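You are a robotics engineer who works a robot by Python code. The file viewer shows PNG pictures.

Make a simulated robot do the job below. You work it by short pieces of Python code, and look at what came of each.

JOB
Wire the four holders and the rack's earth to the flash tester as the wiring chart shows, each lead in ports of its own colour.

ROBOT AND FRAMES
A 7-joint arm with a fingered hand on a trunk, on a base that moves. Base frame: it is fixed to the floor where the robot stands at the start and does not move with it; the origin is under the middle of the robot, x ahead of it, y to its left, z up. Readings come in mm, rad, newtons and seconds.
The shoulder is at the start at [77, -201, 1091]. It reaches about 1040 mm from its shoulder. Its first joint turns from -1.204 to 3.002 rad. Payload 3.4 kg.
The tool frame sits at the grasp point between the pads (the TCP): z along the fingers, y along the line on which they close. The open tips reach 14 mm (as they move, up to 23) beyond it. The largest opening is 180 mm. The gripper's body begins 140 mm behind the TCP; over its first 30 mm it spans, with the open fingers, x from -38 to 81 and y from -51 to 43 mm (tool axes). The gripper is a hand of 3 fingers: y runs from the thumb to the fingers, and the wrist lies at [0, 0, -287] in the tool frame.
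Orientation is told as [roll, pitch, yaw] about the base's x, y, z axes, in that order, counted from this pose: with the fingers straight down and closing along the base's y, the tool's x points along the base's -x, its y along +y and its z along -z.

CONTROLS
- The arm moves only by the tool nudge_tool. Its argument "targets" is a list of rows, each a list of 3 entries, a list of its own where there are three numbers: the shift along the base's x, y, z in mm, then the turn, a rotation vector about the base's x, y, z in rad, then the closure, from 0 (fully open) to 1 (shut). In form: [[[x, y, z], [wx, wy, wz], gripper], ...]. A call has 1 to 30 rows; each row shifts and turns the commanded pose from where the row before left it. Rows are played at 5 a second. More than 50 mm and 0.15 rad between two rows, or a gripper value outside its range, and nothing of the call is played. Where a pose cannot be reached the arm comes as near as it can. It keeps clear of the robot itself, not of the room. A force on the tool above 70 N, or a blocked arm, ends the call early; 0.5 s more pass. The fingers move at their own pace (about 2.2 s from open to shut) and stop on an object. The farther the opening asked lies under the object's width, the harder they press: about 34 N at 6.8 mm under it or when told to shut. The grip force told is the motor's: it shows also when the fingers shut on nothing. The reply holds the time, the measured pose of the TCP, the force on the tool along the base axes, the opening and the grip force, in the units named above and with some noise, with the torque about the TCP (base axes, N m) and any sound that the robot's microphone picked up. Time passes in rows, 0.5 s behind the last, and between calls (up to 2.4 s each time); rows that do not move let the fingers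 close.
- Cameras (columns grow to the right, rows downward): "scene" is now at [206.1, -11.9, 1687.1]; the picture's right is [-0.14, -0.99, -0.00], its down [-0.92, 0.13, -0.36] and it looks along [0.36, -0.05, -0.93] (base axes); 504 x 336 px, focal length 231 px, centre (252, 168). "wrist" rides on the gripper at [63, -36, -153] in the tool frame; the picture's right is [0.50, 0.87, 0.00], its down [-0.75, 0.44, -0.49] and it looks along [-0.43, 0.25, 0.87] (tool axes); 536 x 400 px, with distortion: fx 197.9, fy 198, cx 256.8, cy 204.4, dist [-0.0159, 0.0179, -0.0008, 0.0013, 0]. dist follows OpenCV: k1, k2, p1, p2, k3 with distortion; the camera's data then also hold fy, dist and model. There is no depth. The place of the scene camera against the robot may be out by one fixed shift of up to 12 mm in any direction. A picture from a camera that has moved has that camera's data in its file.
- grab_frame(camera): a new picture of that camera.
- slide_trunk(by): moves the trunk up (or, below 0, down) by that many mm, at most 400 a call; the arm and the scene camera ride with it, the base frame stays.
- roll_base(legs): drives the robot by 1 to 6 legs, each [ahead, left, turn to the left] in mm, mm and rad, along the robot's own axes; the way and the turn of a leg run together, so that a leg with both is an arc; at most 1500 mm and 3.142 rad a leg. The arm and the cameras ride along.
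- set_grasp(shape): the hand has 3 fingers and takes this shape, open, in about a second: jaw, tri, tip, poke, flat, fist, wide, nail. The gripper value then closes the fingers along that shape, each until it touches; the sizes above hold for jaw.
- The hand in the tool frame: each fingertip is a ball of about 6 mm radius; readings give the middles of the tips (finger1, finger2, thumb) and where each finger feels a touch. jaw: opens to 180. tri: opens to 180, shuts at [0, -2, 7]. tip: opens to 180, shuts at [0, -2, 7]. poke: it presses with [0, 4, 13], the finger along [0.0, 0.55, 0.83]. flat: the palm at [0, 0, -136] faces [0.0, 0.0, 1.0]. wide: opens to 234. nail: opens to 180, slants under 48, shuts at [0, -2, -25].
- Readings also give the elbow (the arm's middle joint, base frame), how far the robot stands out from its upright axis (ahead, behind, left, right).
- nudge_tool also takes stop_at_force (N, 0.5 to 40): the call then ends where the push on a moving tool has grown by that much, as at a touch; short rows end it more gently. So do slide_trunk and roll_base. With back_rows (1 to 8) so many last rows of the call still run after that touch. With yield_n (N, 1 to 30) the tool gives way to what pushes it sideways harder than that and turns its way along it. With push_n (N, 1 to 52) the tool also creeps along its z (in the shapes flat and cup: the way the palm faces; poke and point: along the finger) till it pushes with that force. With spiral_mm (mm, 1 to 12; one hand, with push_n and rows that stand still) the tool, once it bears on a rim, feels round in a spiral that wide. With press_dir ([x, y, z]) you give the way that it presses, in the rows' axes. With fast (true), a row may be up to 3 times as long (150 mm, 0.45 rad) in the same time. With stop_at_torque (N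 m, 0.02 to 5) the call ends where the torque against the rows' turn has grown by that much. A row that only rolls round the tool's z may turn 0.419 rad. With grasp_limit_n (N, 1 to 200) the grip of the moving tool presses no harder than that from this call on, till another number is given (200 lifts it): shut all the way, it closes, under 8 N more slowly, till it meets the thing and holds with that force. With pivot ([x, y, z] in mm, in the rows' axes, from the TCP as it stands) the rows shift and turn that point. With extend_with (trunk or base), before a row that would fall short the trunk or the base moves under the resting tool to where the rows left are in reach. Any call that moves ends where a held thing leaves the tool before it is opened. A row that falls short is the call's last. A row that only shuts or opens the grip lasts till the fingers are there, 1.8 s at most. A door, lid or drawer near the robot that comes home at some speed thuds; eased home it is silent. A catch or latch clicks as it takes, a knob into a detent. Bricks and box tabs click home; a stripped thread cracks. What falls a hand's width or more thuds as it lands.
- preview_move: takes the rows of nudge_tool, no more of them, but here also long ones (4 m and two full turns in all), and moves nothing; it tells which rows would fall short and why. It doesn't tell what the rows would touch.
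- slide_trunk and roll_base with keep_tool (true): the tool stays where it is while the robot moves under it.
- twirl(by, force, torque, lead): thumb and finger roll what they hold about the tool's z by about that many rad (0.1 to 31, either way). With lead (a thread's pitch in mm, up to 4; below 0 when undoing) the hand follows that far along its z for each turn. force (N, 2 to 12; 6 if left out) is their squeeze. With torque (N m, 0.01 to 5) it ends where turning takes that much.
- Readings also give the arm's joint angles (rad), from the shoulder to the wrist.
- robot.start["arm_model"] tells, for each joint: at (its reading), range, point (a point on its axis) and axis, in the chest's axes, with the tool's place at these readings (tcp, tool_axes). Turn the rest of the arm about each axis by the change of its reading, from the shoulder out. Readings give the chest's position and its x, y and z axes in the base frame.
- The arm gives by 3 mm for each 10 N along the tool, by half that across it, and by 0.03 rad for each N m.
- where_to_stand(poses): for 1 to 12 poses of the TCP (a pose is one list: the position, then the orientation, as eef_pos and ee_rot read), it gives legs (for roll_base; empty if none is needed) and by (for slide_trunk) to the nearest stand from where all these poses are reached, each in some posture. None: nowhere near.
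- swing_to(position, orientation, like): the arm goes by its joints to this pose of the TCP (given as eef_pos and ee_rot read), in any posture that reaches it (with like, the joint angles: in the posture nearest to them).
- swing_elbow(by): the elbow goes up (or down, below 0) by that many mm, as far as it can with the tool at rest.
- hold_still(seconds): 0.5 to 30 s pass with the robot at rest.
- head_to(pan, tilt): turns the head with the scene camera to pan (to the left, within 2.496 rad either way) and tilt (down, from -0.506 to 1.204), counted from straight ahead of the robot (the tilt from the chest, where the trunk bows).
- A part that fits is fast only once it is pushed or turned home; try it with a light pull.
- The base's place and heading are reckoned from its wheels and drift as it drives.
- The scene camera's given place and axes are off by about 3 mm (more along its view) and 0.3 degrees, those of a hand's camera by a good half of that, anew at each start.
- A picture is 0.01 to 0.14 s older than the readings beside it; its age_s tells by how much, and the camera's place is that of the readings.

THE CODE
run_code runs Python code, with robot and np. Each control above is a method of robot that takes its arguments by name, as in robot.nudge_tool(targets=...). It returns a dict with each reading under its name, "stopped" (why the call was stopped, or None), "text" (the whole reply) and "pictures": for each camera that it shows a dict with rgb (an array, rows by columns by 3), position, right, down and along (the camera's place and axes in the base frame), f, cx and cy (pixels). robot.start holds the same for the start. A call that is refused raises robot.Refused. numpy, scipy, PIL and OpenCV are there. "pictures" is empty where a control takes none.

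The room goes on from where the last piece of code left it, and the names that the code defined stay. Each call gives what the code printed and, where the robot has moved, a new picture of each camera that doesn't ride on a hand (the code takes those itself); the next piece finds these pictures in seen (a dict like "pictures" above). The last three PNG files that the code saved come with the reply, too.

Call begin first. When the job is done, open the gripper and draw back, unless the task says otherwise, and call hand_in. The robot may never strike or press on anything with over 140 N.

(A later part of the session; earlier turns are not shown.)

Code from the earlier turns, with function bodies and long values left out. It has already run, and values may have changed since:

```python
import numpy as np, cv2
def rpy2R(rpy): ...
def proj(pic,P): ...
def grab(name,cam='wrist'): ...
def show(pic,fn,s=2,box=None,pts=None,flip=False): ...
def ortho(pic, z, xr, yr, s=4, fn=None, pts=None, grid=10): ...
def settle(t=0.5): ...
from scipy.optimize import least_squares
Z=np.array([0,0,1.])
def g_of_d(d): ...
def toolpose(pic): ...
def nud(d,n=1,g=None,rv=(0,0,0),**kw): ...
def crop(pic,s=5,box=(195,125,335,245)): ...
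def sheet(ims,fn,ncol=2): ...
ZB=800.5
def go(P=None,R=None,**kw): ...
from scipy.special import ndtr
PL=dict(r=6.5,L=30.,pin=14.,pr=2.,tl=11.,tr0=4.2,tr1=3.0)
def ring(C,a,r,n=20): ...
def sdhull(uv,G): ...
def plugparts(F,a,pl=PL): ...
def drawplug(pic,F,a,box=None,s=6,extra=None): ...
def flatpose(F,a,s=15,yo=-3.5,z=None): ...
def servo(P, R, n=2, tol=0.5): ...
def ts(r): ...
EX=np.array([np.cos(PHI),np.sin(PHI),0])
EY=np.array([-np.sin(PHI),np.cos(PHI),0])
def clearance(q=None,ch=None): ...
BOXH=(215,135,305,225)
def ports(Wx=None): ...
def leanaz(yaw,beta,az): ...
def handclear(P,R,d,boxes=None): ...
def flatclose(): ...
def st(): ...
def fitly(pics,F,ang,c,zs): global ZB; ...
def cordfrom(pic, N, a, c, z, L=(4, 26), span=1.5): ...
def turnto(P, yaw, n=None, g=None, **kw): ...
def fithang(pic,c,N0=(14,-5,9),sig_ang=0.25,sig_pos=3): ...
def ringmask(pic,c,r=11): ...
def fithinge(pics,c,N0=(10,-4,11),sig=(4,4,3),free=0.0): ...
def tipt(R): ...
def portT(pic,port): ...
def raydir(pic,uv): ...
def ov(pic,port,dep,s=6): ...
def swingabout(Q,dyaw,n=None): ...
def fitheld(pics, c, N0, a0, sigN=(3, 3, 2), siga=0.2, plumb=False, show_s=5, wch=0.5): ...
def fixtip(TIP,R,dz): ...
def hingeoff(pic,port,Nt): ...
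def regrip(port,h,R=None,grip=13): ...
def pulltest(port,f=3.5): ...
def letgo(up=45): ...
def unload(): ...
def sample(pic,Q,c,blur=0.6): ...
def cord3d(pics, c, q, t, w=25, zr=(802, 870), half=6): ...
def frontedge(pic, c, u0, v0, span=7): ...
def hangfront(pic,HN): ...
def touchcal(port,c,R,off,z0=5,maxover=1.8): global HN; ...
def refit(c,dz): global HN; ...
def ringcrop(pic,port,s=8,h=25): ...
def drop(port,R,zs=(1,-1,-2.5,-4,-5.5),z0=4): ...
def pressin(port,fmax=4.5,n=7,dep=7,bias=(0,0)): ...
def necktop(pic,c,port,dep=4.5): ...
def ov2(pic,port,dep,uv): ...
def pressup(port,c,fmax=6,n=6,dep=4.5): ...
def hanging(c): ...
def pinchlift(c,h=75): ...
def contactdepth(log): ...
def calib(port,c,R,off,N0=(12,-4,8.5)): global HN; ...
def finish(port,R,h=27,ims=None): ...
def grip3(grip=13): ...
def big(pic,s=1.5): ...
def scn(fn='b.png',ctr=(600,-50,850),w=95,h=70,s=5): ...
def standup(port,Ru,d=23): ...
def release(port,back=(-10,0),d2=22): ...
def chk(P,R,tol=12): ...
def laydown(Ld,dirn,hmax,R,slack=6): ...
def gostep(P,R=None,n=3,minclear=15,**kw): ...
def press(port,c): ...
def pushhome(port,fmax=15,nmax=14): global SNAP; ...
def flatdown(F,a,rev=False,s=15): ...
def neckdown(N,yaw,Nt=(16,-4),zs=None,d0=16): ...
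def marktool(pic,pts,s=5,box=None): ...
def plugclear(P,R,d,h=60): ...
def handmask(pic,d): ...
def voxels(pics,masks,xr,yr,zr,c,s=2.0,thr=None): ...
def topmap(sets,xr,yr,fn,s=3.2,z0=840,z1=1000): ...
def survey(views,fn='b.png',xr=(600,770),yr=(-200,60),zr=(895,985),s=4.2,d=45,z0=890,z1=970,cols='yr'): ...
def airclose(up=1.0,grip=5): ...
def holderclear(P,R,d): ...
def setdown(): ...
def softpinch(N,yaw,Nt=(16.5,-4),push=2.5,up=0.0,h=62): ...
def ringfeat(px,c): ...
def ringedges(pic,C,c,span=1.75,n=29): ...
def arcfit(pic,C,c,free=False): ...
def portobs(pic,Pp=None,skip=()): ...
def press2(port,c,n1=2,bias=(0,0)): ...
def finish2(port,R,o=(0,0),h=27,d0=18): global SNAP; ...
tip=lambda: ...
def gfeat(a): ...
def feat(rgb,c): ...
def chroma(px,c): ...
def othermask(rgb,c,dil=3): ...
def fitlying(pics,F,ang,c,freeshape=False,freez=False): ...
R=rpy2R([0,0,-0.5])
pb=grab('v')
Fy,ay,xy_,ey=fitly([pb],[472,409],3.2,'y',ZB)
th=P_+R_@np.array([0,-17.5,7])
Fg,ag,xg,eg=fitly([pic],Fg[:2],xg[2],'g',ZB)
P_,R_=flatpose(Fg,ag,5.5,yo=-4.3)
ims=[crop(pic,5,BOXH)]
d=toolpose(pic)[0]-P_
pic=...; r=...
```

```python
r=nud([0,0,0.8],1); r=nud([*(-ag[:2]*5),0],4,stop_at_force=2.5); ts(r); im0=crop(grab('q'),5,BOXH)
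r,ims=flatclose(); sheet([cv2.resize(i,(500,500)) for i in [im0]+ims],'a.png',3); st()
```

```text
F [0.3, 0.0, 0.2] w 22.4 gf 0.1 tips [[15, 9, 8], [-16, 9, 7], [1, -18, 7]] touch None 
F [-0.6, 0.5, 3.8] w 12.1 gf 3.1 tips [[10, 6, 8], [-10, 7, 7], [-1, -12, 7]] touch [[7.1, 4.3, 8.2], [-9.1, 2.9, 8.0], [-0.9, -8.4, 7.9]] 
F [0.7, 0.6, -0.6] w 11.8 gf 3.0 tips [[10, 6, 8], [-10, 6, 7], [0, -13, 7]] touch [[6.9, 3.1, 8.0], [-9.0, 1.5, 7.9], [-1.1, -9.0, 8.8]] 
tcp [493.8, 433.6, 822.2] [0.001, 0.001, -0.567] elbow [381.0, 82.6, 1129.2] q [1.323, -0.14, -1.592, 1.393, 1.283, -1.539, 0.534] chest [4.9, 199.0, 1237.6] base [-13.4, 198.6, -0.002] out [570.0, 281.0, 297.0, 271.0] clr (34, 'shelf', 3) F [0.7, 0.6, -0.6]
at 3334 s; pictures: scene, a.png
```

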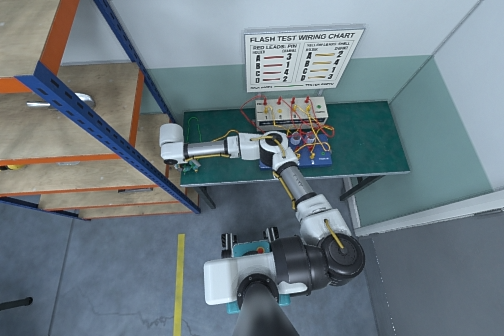

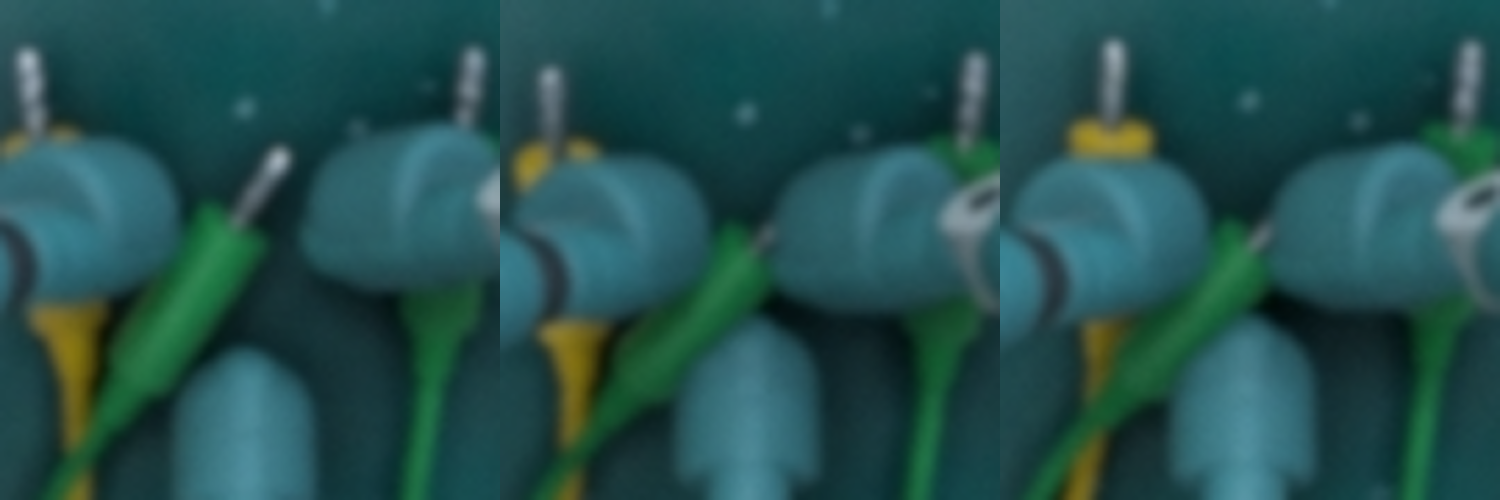

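```python
r=nud([3,-3,18],5); ts(r); ims=[crop(grab('q'),3,(160,100,340,280))]
r=turnto([492,395,842],0.0,n=8); ts(r); ims.append(crop(grab('q'),3,(160,100,340,280)))
r=turnto([488,335,838],0.65,n=10); ts(r); ims.append(crop(grab('q'),3,(160,100,340,280)))
sheet(ims,'a.png',3); show(grab('w'),'b.png',2); scn('c.png',(560,360,810),50,50,8); st()
```

```text
F [-0.6, -0.5, -0.7] w 11.8 gf 3.1 tips [[10, 6, 8], [-10, 6, 7], [0, -13, 7]] touch [[7.1, 3.8, 8.4], [-8.7, 2.1, 7.3], [-1.2, -8.4, 9.4]] 
F [0.6, 0.8, -0.6] w 10.7 gf 2.9 tips [[9, 6, 7], [-10, 6, 8], [0, -13, 7]] touch [[7.4, 2.9, 8.0], [-9.3, 1.5, 9.2], [-1.2, -7.7, 8.2]] 
F [-0.1, -0.6, -0.3] w 11.5 gf 3.1 tips [[8, 4, 8], [-10, 5, 7], [0, -13, 8]] touch [[7.9, 2.5, 8.3], [-8.8, 0.8, 8.3], [-1.8, -8.9, 8.9]] 
tcp [488.5, 335.0, 838.7] [0.011, -0.001, 0.646] elbow [394.1, -20.0, 1158.1] q [1.412, 0.133, -1.644, 1.721, 1.361, -1.496, -0.62] chest [4.7, 197.6, 1237.5] base [-13.5, 198.6, -0.002] out [547.0, 280.0, 271.0, 282.0] clr (135, 'shelf', 3) F [-0.1, -0.6, -0.3]
at 3340 s; pictures: scene, a.png, b.png, c.png
```

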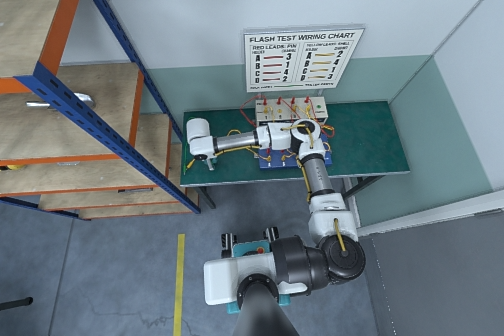

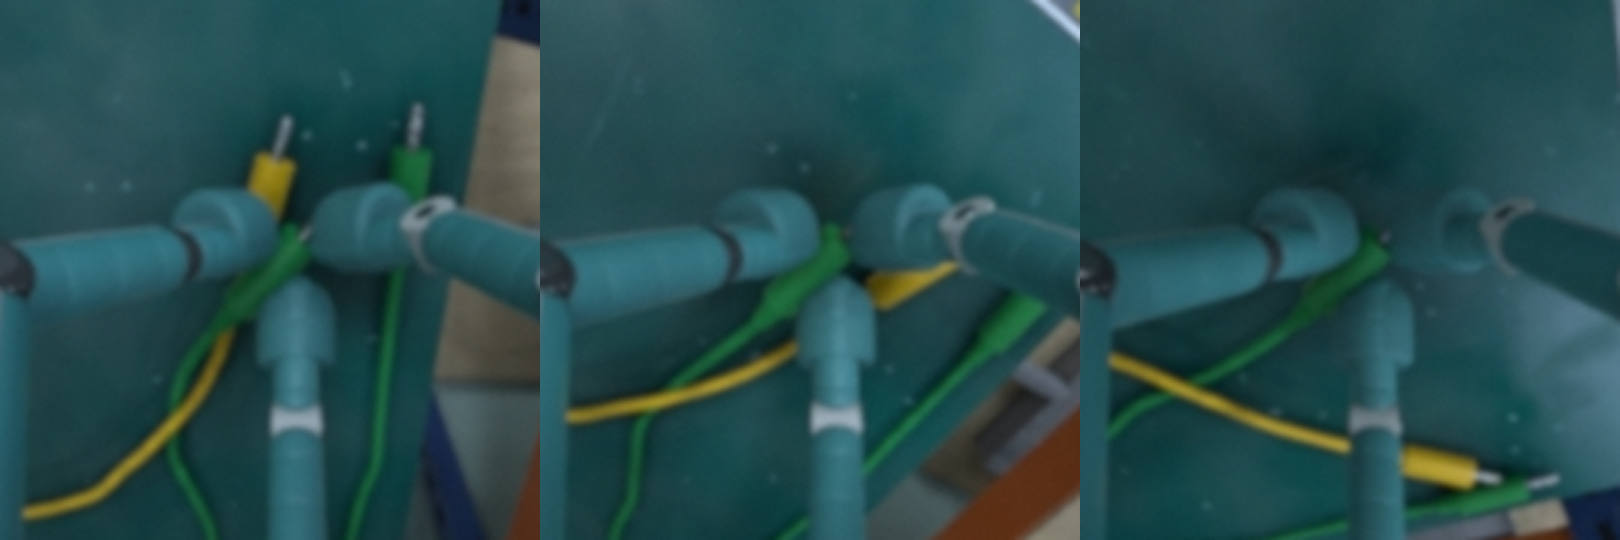

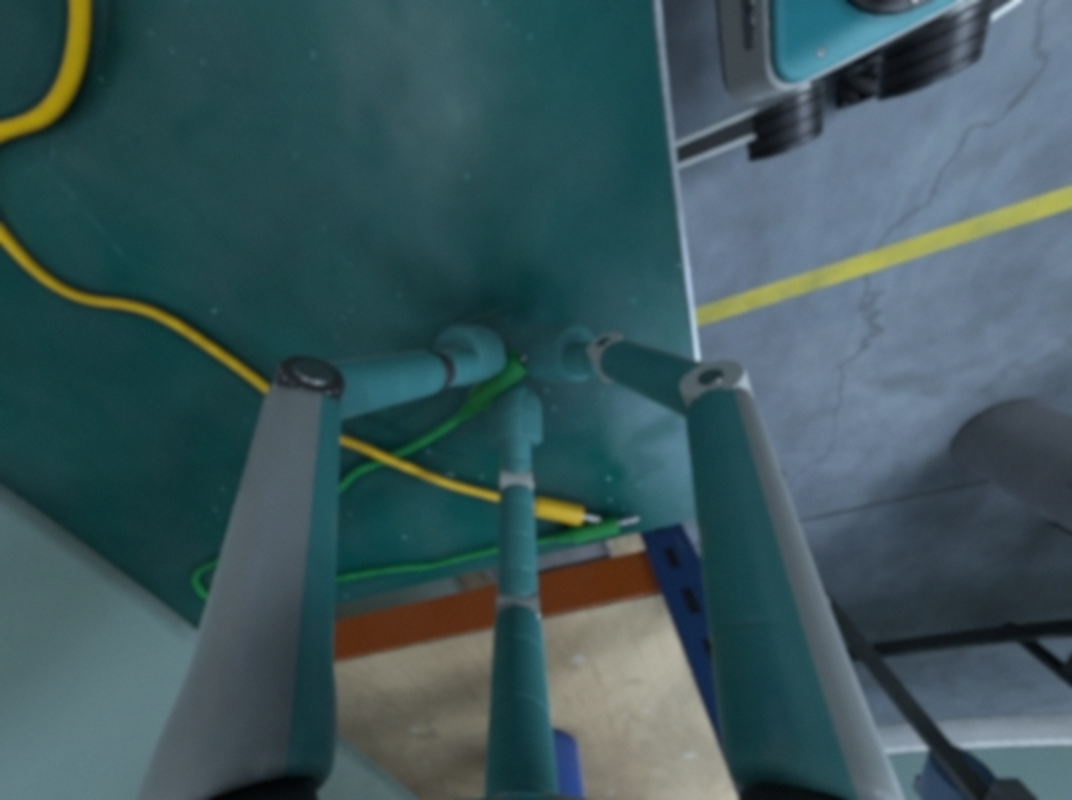

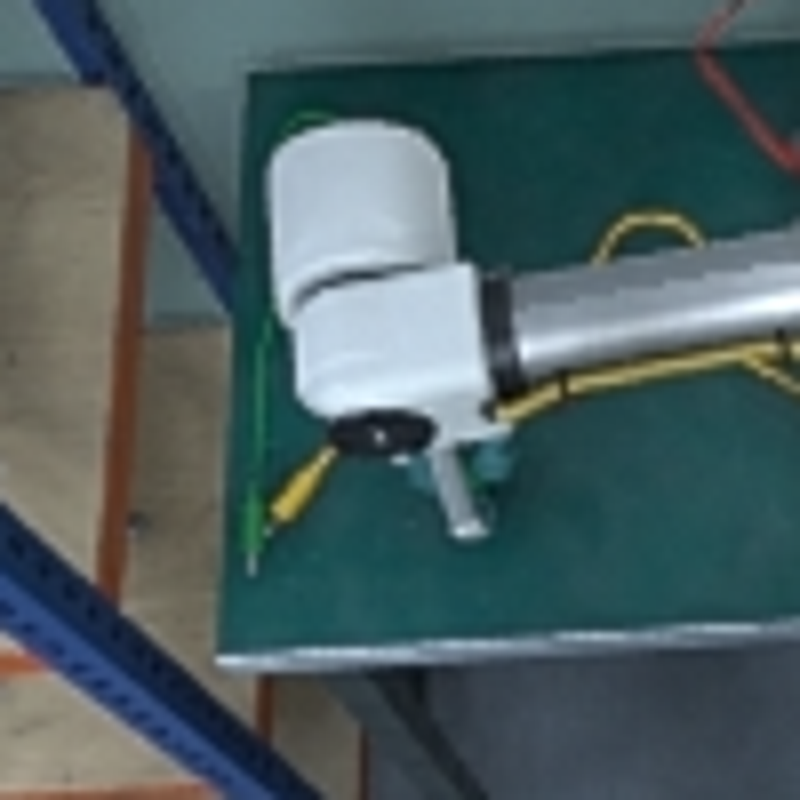

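```python
r=nud([0,0,-14],4); r=nud([0,0,-14],10,stop_at_force=2.5); ts(r); nud([0,0,1.2],2); nud([0,0,0],3,g=g_of_d(18)); settle(0.5); nud([0,0,30],5); nud([0,0,15],2,g=g_of_d(34))
r=gostep([520,410,865],rpy2R([0,0,-0.5]),n=2,step=15); settle(0.6); pb=grab('v'); ortho(pb,ZB+6,(440,600),(340,500),s=5,fn='b.png'); show(pb,'a.png',2); st()
```

```text
F [0.8, 0.7, 0.3] w 11.4 gf 3.1 tips [[8, 4, 8], [-10, 6, 7], [0, -12, 7]] touch [[7.3, 1.7, 8.4], [-9.1, 0.8, 8.8], [-0.9, -7.9, 9.3]] stopped in row 9: the force on the tool changed by as much as was asked; the commanded pose now lies on the row's line, as far along as the tool got
tcp [520.2, 408.7, 864.2] [-0.002, -0.002, -0.497] elbow [387.8, 65.1, 1153.5] q [1.391, -0.087, -1.543, 1.417, 1.344, -1.587, 0.424] chest [5.2, 198.0, 1238.0] base [-13.5, 198.6, -0.002] out [607.0, 280.0, 281.0, 271.0] clr (58, 'shelf', 3) F [-0.1, -0.8, 0.1]
at 3353 s; pictures: scene, b.png, a.png
```

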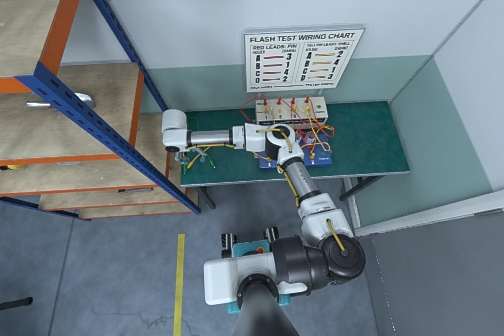

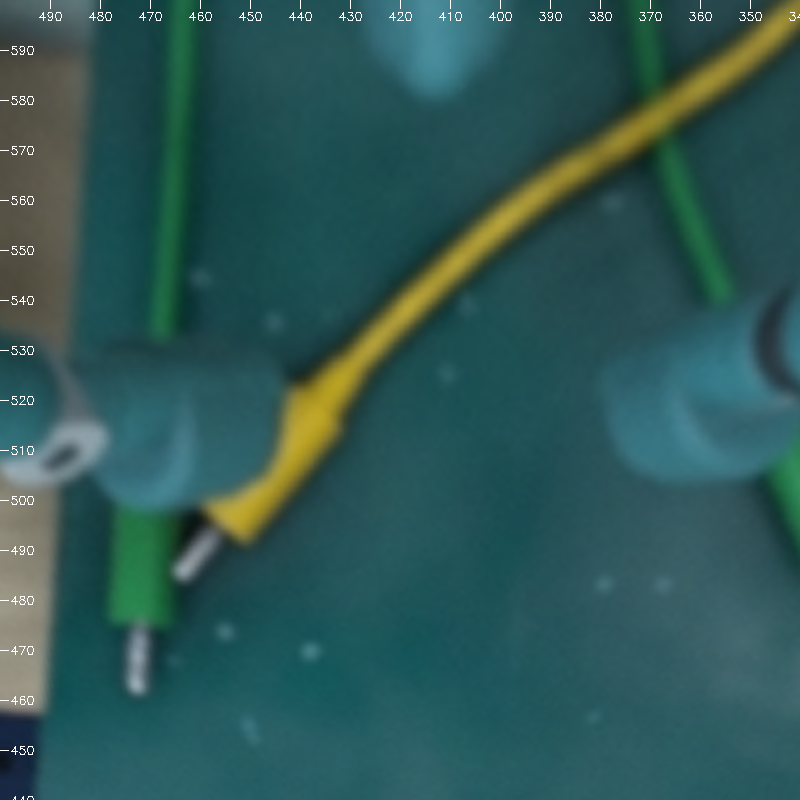

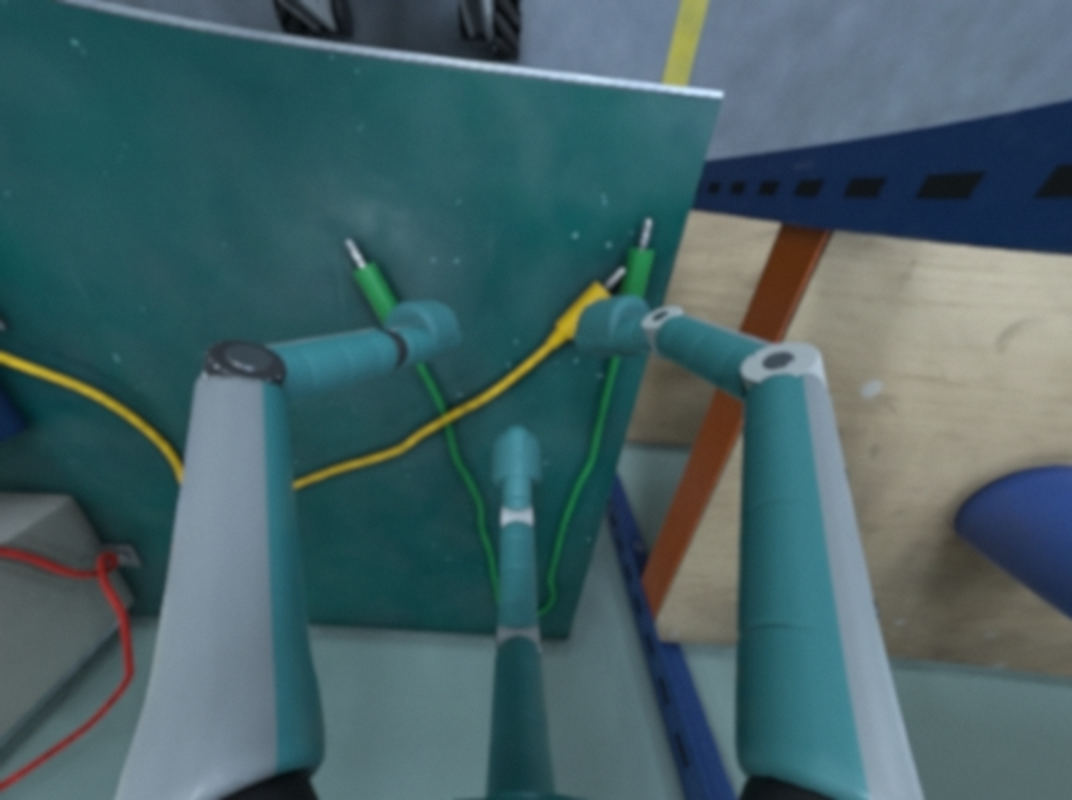

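```python
r=gostep([537,418,860],rpy2R([0,0,-1.08]),n=1,step=15,g=g_of_d(26)); settle(0.6); pic=grab('v')
F,a,x,e=fitly([pic],[496,454],2.5,'y',ZB); N=F-40*a; t=cordfrom(pic,N,a,'y',ZB); h=np.arctan2(-t[1],-t[0]); print(F,x[2],e,N,h); st()
ortho(pic,ZB+6,(470,590),(370,490),s=6,fn='c.png',pts=[F,N])
if e<0.5 and abs(h+0.8)<0.25:
    pic=softpinch(N,h-0.3,Nt=(17.5,-8),push=2.5); show(pic,'b.png',2); st()
```

```text
[494.041 454.792 807.   ] 2.452967863104188 0.3333325992708368 [524.926 429.373 807.   ] -0.7762168082239647
tcp [537.3, 418.4, 859.2] [0.0, -0.001, -1.083] elbow [386.5, 82.2, 1145.6] q [1.365, -0.138, -1.511, 1.302, 1.309, -1.595, 0.937] chest [5.1, 198.1, 1238.2] base [-13.5, 198.6, -0.002] out [615.0, 280.0, 294.0, 271.0] clr (47, 'shelf', 3) F [0.6, -0.1, 0.3]
err [ 0.924 -0.123  6.237]
F [-0.8, 0.7, 0.0] w 21.0 gf 0.0 tips [[14, 8, 7], [-14, 8, 7], [-1, -17, 7]] touch None stopped in row 10: the force on the tool changed by as much as was asked; the commanded pose now lies on the row's line, as far along as the tool got
err [ 1.081 -0.217 -0.482]
h 14.818300160084505
F [1.8, -0.6, 1.7] w 0.0 gf 5.0 tips [[5, 5, 8], [-5, 4, 9], [0, -8, 9]] touch [[5.9, 2.1, 15.5], [-6.4, 1.3, 15.6], None] 
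F [-0.7, -0.3, -0.8] w 0.0 gf 5.2 tips [[6, 4, 9], [-5, 4, 8], [0, -8, 9]] touch None 
tcp [539.1, 414.9, 889.7] [0.004, -0.001, -1.074] elbow [389.2, 80.3, 1163.9] q [1.398, -0.131, -1.473, 1.323, 1.326, -1.637, 0.934] chest [3.9, 199.3, 1239.2] base [-13.5, 198.6, -0.002] out [607.0, 280.0, 280.0, 271.0] clr (48, 'shelf', 3) F [-0.5, 0.3, -0.2]
at 3368 s; pictures: scene, c.png, a.png, b.png
```

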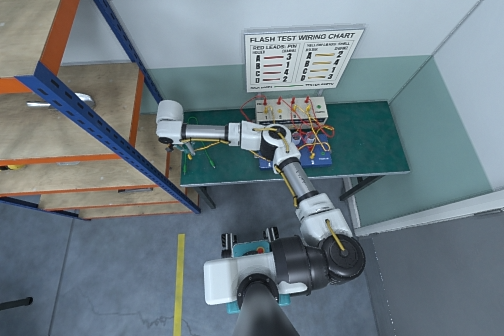

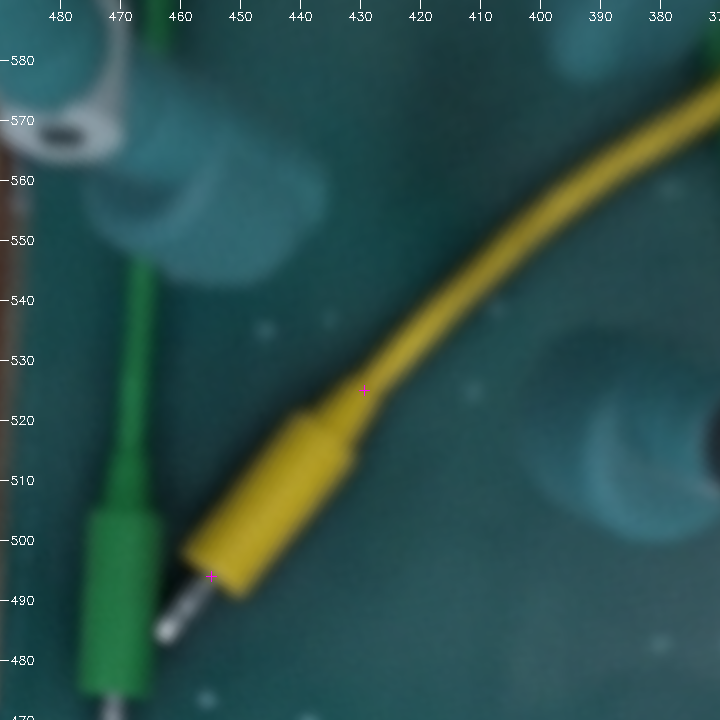

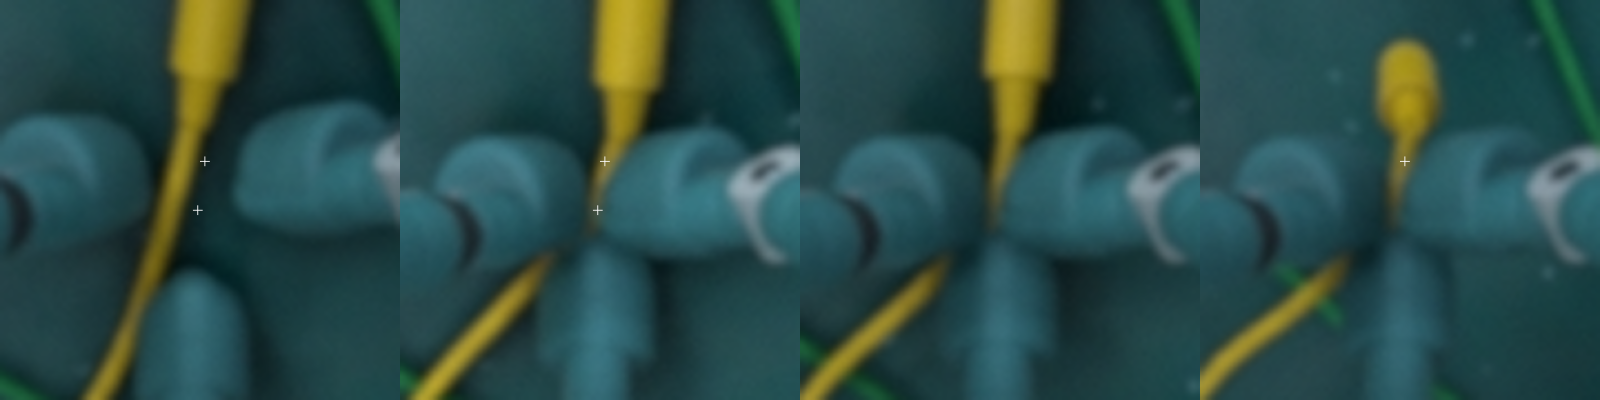

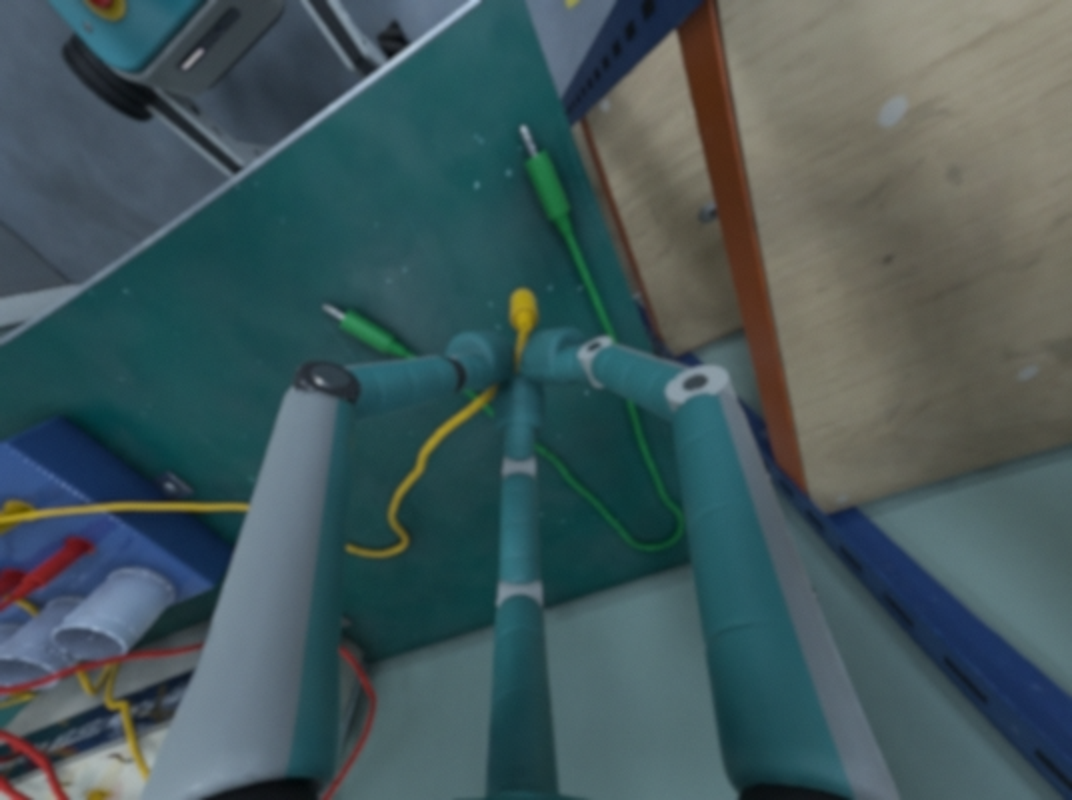

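```python
r=gostep([545,380,1020],rpy2R([0,0,-1.2]),n=2,step=12,astep=0.06,stop_at_force=2.5); st()
r=gostep([580,200,1160],rpy2R([0,0,-1.5]),n=2,step=13,astep=0.06,stop_at_force=2.5); st(); scn('a.png',(560,150,880),85,65,6)
port='2y'; c='y'; T=ports()[port]; Rl=leanaz(-2.0,0.36,1.85); HN=np.array([17.5,-8,9]); off=-EY*28+EX*5
for P_ in (T+Z*36-Rl@HN,T+Z*53+off-Rl@HN): print(handclear(P_,Rl,7),plugclear(P_,Rl,7,h=45))
r=gostep([640,20,1130],leanaz(-1.9,0.25,1.9),n=2,step=12,astep=0.06,stop_at_force=2.5); st(); show(grab('w'),'c.png',2); scn('b.png',(580,0,880),85,65,6)
```

```text
tcp [545.4, 379.8, 1020.8] [0.0, -0.001, -1.204] elbow [400.4, 47.5, 1242.7] q [1.595, -0.045, -1.367, 1.421, 1.522, -1.772, 1.087] chest [4.2, 198.8, 1241.0] base [-13.5, 198.6, -0.002] out [608.0, 280.0, 271.0, 271.0] clr (84, 'shelf', 3) F [0.8, 0.6, -0.5]
tcp [582.6, 198.2, 1158.8] [0.0, 0.003, -1.502] elbow [370.9, -93.2, 1366.7] q [1.948, 0.319, -1.485, 1.511, 1.885, -1.775, 1.164] chest [5.0, 196.7, 1239.8] base [-13.5, 198.6, -0.002] out [641.0, 280.0, 271.0, 366.0] clr (164, 'chart', 4) F [0.1, 0.4, 0.0]
(31.9, 'chart') (21.7, '2r')
(26.8, 'chart') (11.9, '3y')
tcp [639.4, 21.0, 1130.5] [0.155, -0.194, -1.913] elbow [349.7, -160.8, 1358.3] q [1.963, 0.508, -1.662, 1.548, 1.676, -1.817, 1.33] chest [4.5, 195.2, 1238.4] base [-13.5, 198.6, -0.002] out [699.0, 280.0, 270.0, 439.0] clr (99, 'chart', 4) F [-0.3, -0.3, -0.4]
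at 3395 s; pictures: scene, a.png, c.png, b.png
```

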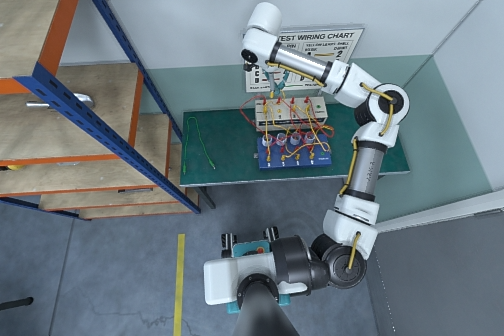

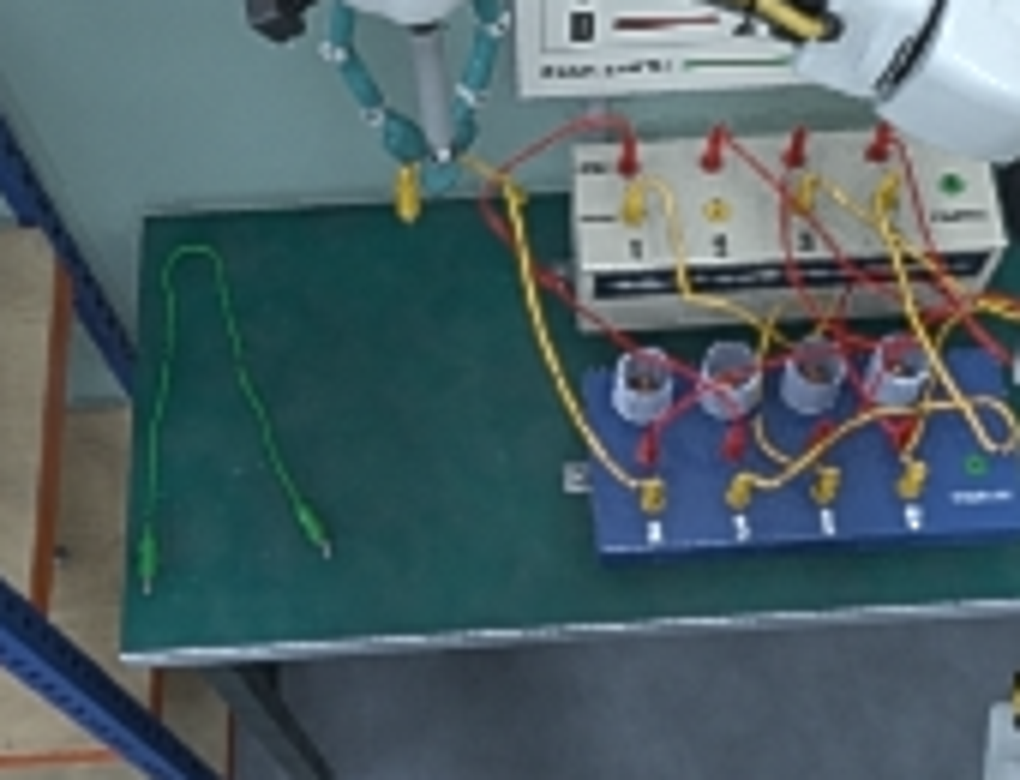

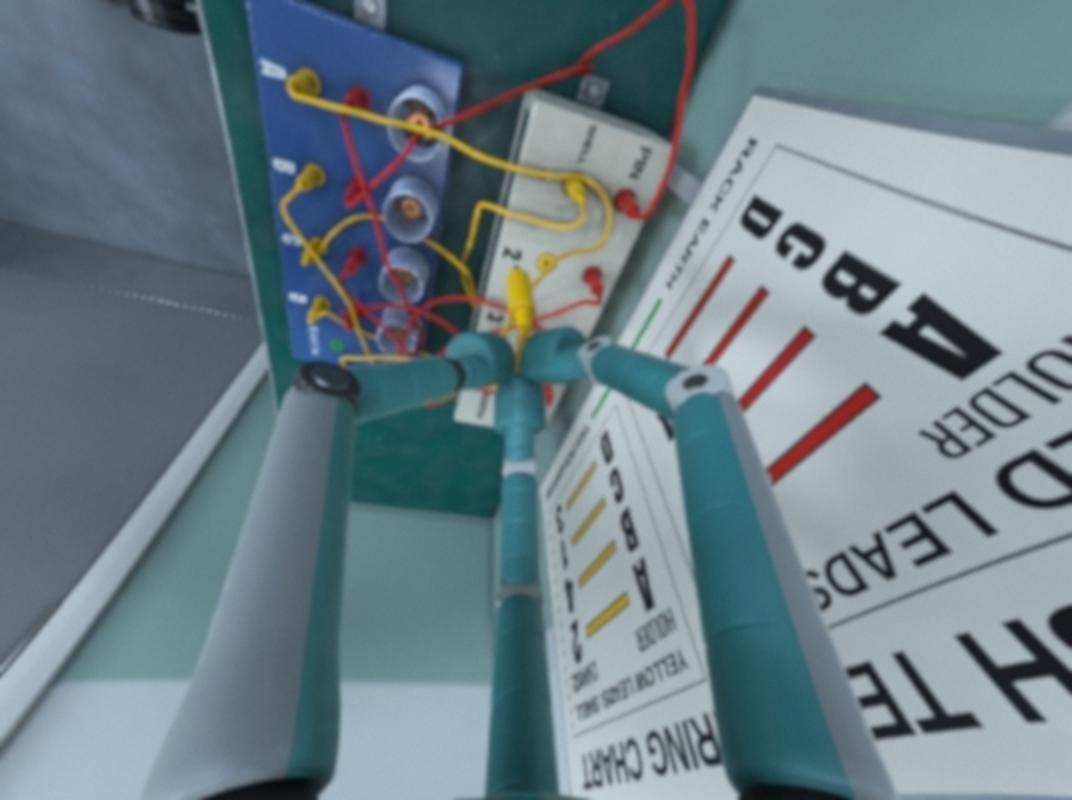

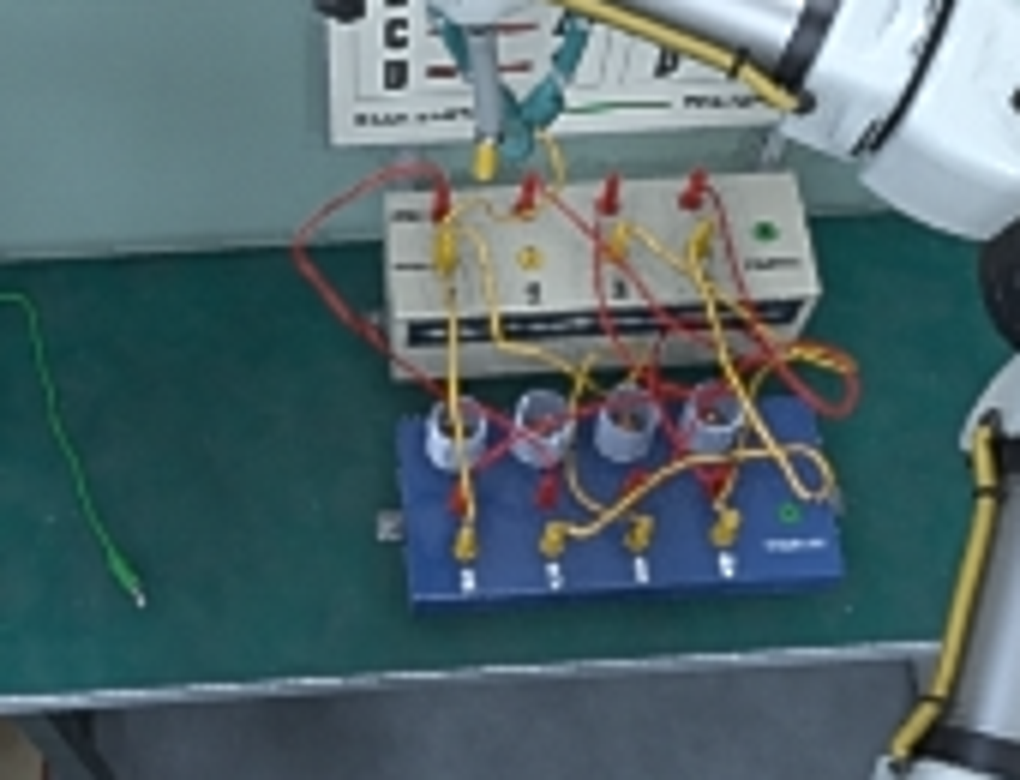

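```python
pa=grab('v'); r=gostep([610,-30,1150],leanaz(-1.9,0.25,1.9),n=1,step=10,stop_at_force=2.5); settle(1); pb=grab('v'); show(pb,'c.png',2); scn('b.png',(580,0,900),65,55,8); st()
```

```text
tcp [612.6, -28.7, 1150.8] [0.158, -0.197, -1.919] elbow [314.4, -202.4, 1380.5] q [2.066, 0.63, -1.735, 1.663, 1.74, -1.808, 1.314] chest [4.2, 194.7, 1238.2] base [-13.5, 198.6, -0.002] out [670.0, 280.0, 270.0, 484.0] clr (127, 'chart', 4) F [0.8, -0.5, -0.4]
at 3399 s; pictures: scene, c.png, b.png
```

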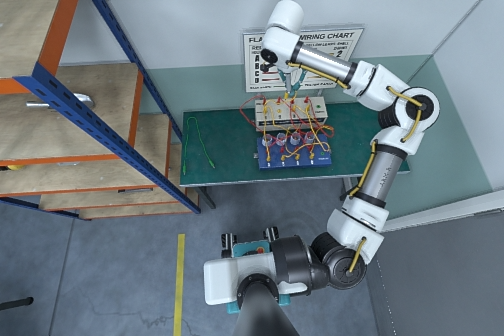

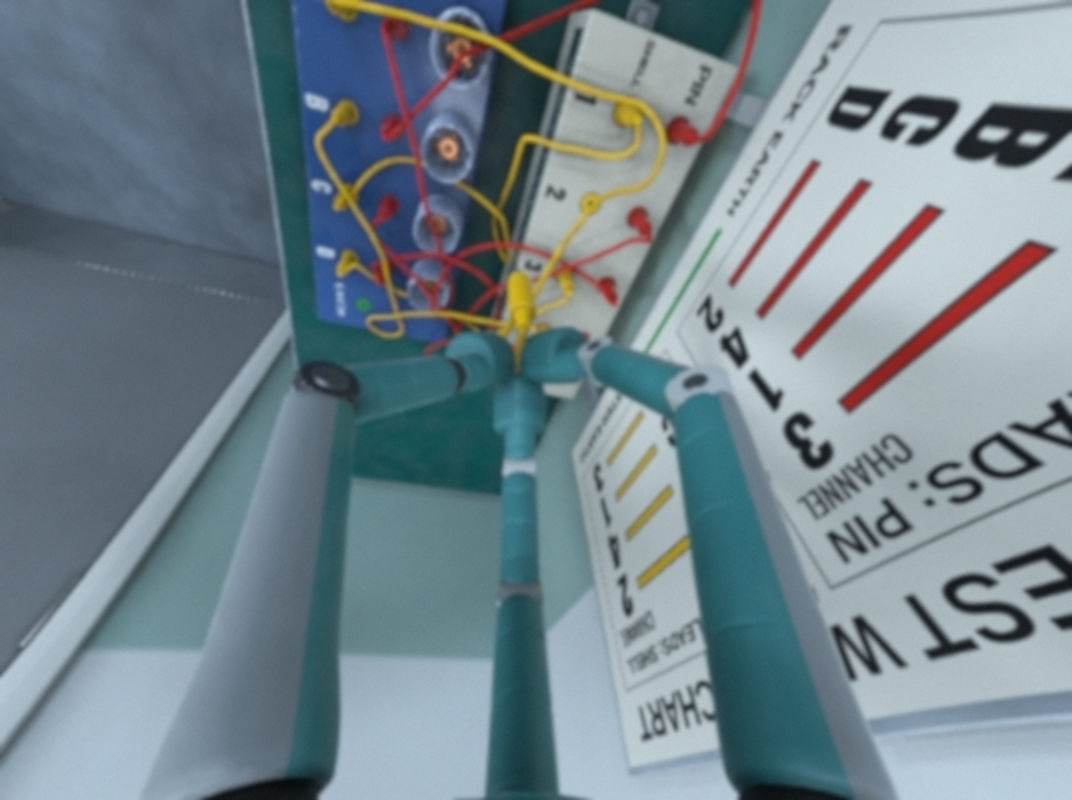

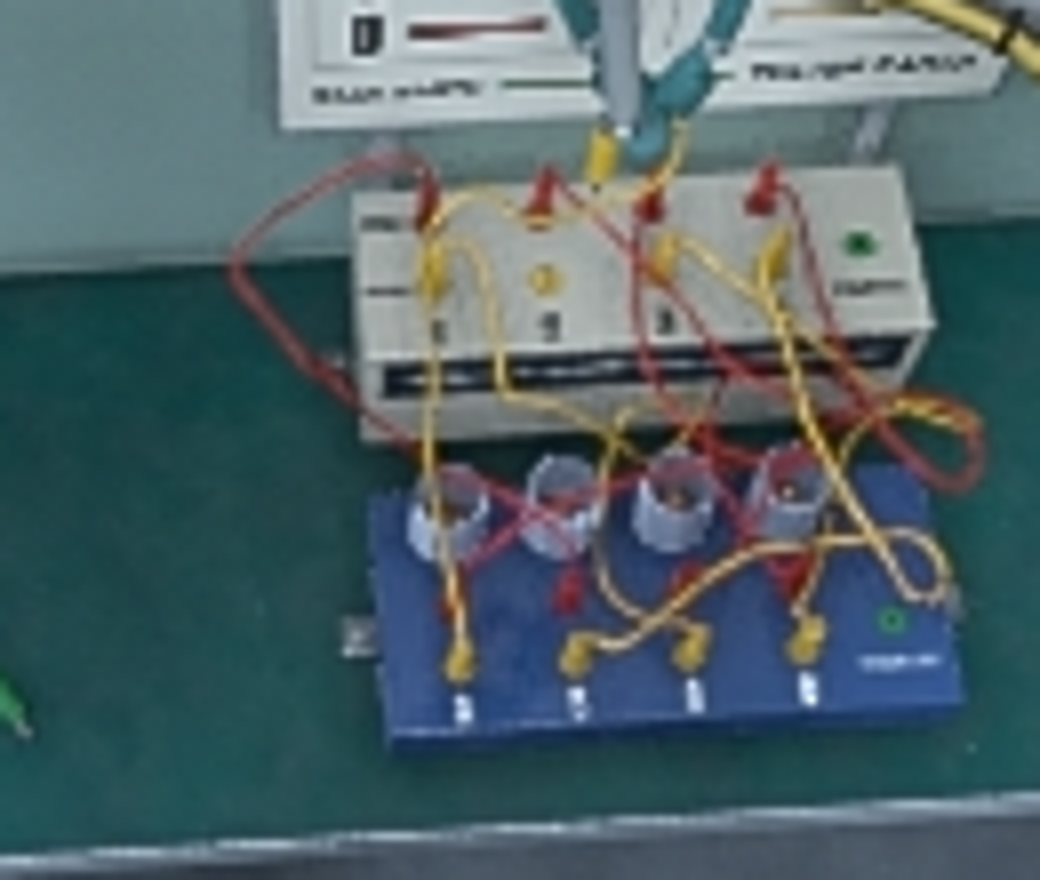

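```python
r=gostep([630,70,1170],leanaz(-1.8,0.2,1.9),n=1,step=10,stop_at_force=2.5)
r=gostep([590,110,1260],leanaz(-1.7,0.25,2.4),n=2,step=10,astep=0.05,stop_at_force=2.5); settle(1); st(); show(grab('w'),'c.png',2); scn('b.png',(580,0,950),75,65,7)
```

```text
tcp [591.8, 110.3, 1258.5] [0.211, -0.145, -1.717] elbow [317.6, -120.7, 1454.1] q [2.241, 0.398, -1.676, 1.567, 1.902, -1.801, 1.262] chest [4.8, 195.2, 1240.1] base [-13.5, 198.6, -0.002] out [636.0, 280.0, 271.0, 396.0] clr (190, 'wall', 4) F [-0.2, -0.4, -0.4]
at 3411 s; pictures: scene, c.png, b.png
```

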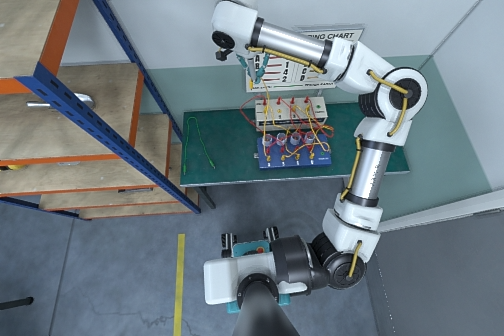

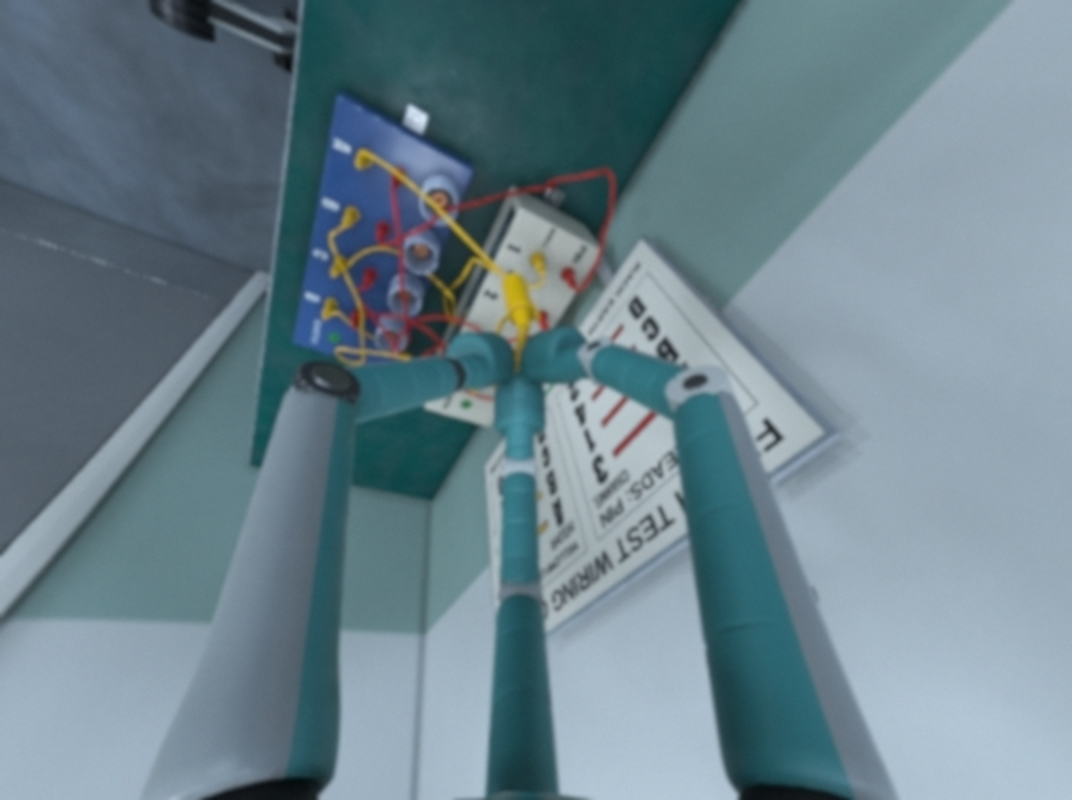

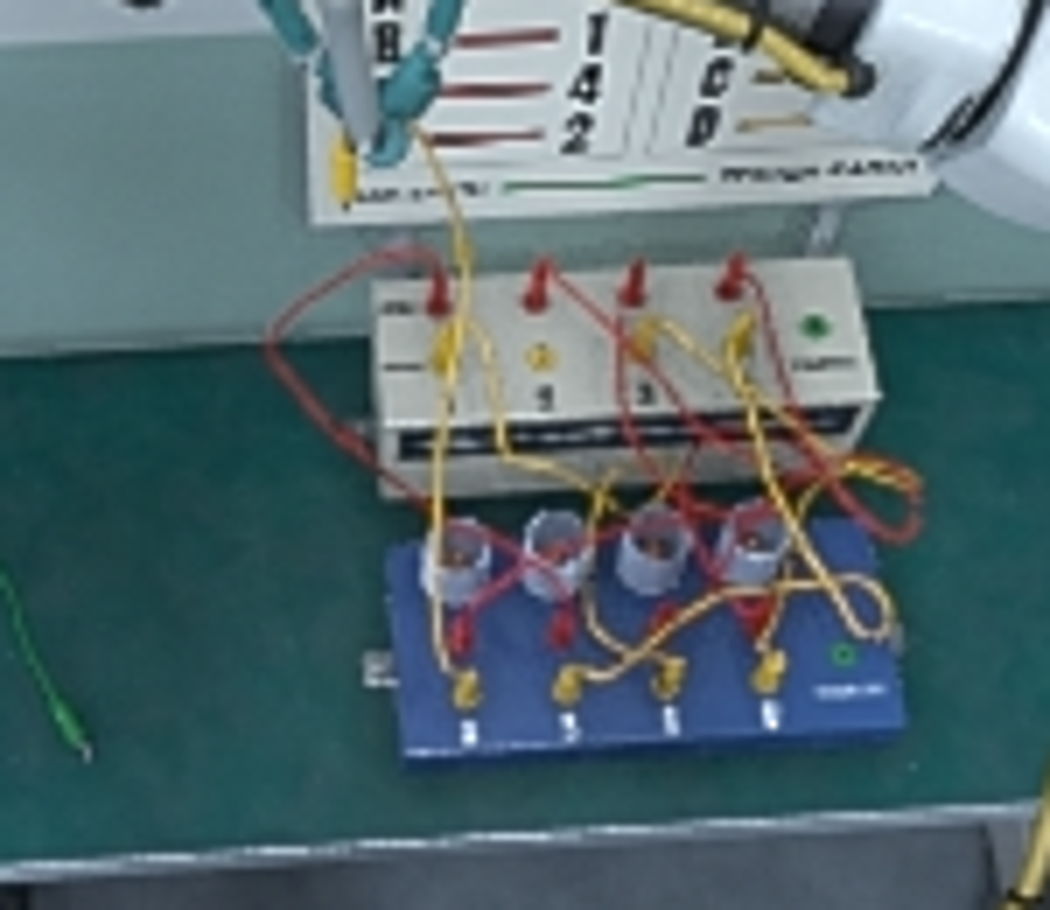

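```python
r=gostep([490,200,1180],leanaz(-1.8,0.15,2.0),n=2,step=12,astep=0.05,stop_at_force=2.5)
r=gostep([480,190,1020],leanaz(-1.9,0.15,1.9),n=2,step=12,astep=0.05,stop_at_force=2.5); settle(1); st(); scn('a.png',(580,80,880),75,65,7)
r=gostep([570,20,1030],leanaz(-2.0,0.25,1.9),n=2,step=10,astep=0.05,stop_at_force=2.5); settle(1); st(); show(grab('w'),'c.png',2); scn('b.png',(580,50,880),75,65,7)
```

```text
tcp [479.0, 190.4, 1020.0] [0.095, -0.114, -1.912] elbow [357.6, -111.0, 1388.9] q [2.039, 0.368, -1.841, 2.03, 1.834, -1.447, 1.908] chest [4.1, 196.4, 1239.9] base [-13.5, 198.6, -0.002] out [538.0, 280.0, 271.0, 383.0] clr (239, 'shelf', 3) F [0.2, -0.3, 0.6]
tcp [569.2, 21.9, 1030.2] [0.173, -0.182, -2.021] elbow [322.5, -195.2, 1374.8] q [2.073, 0.602, -1.983, 1.913, 1.724, -1.522, 1.646] chest [3.2, 194.7, 1238.9] base [-13.5, 198.6, -0.002] out [632.0, 280.0, 270.0, 478.0] clr (166, 'chart', 3) F [-0.7, 0.2, -0.1]
at 3437 s; pictures: scene, a.png, c.png, b.png
```

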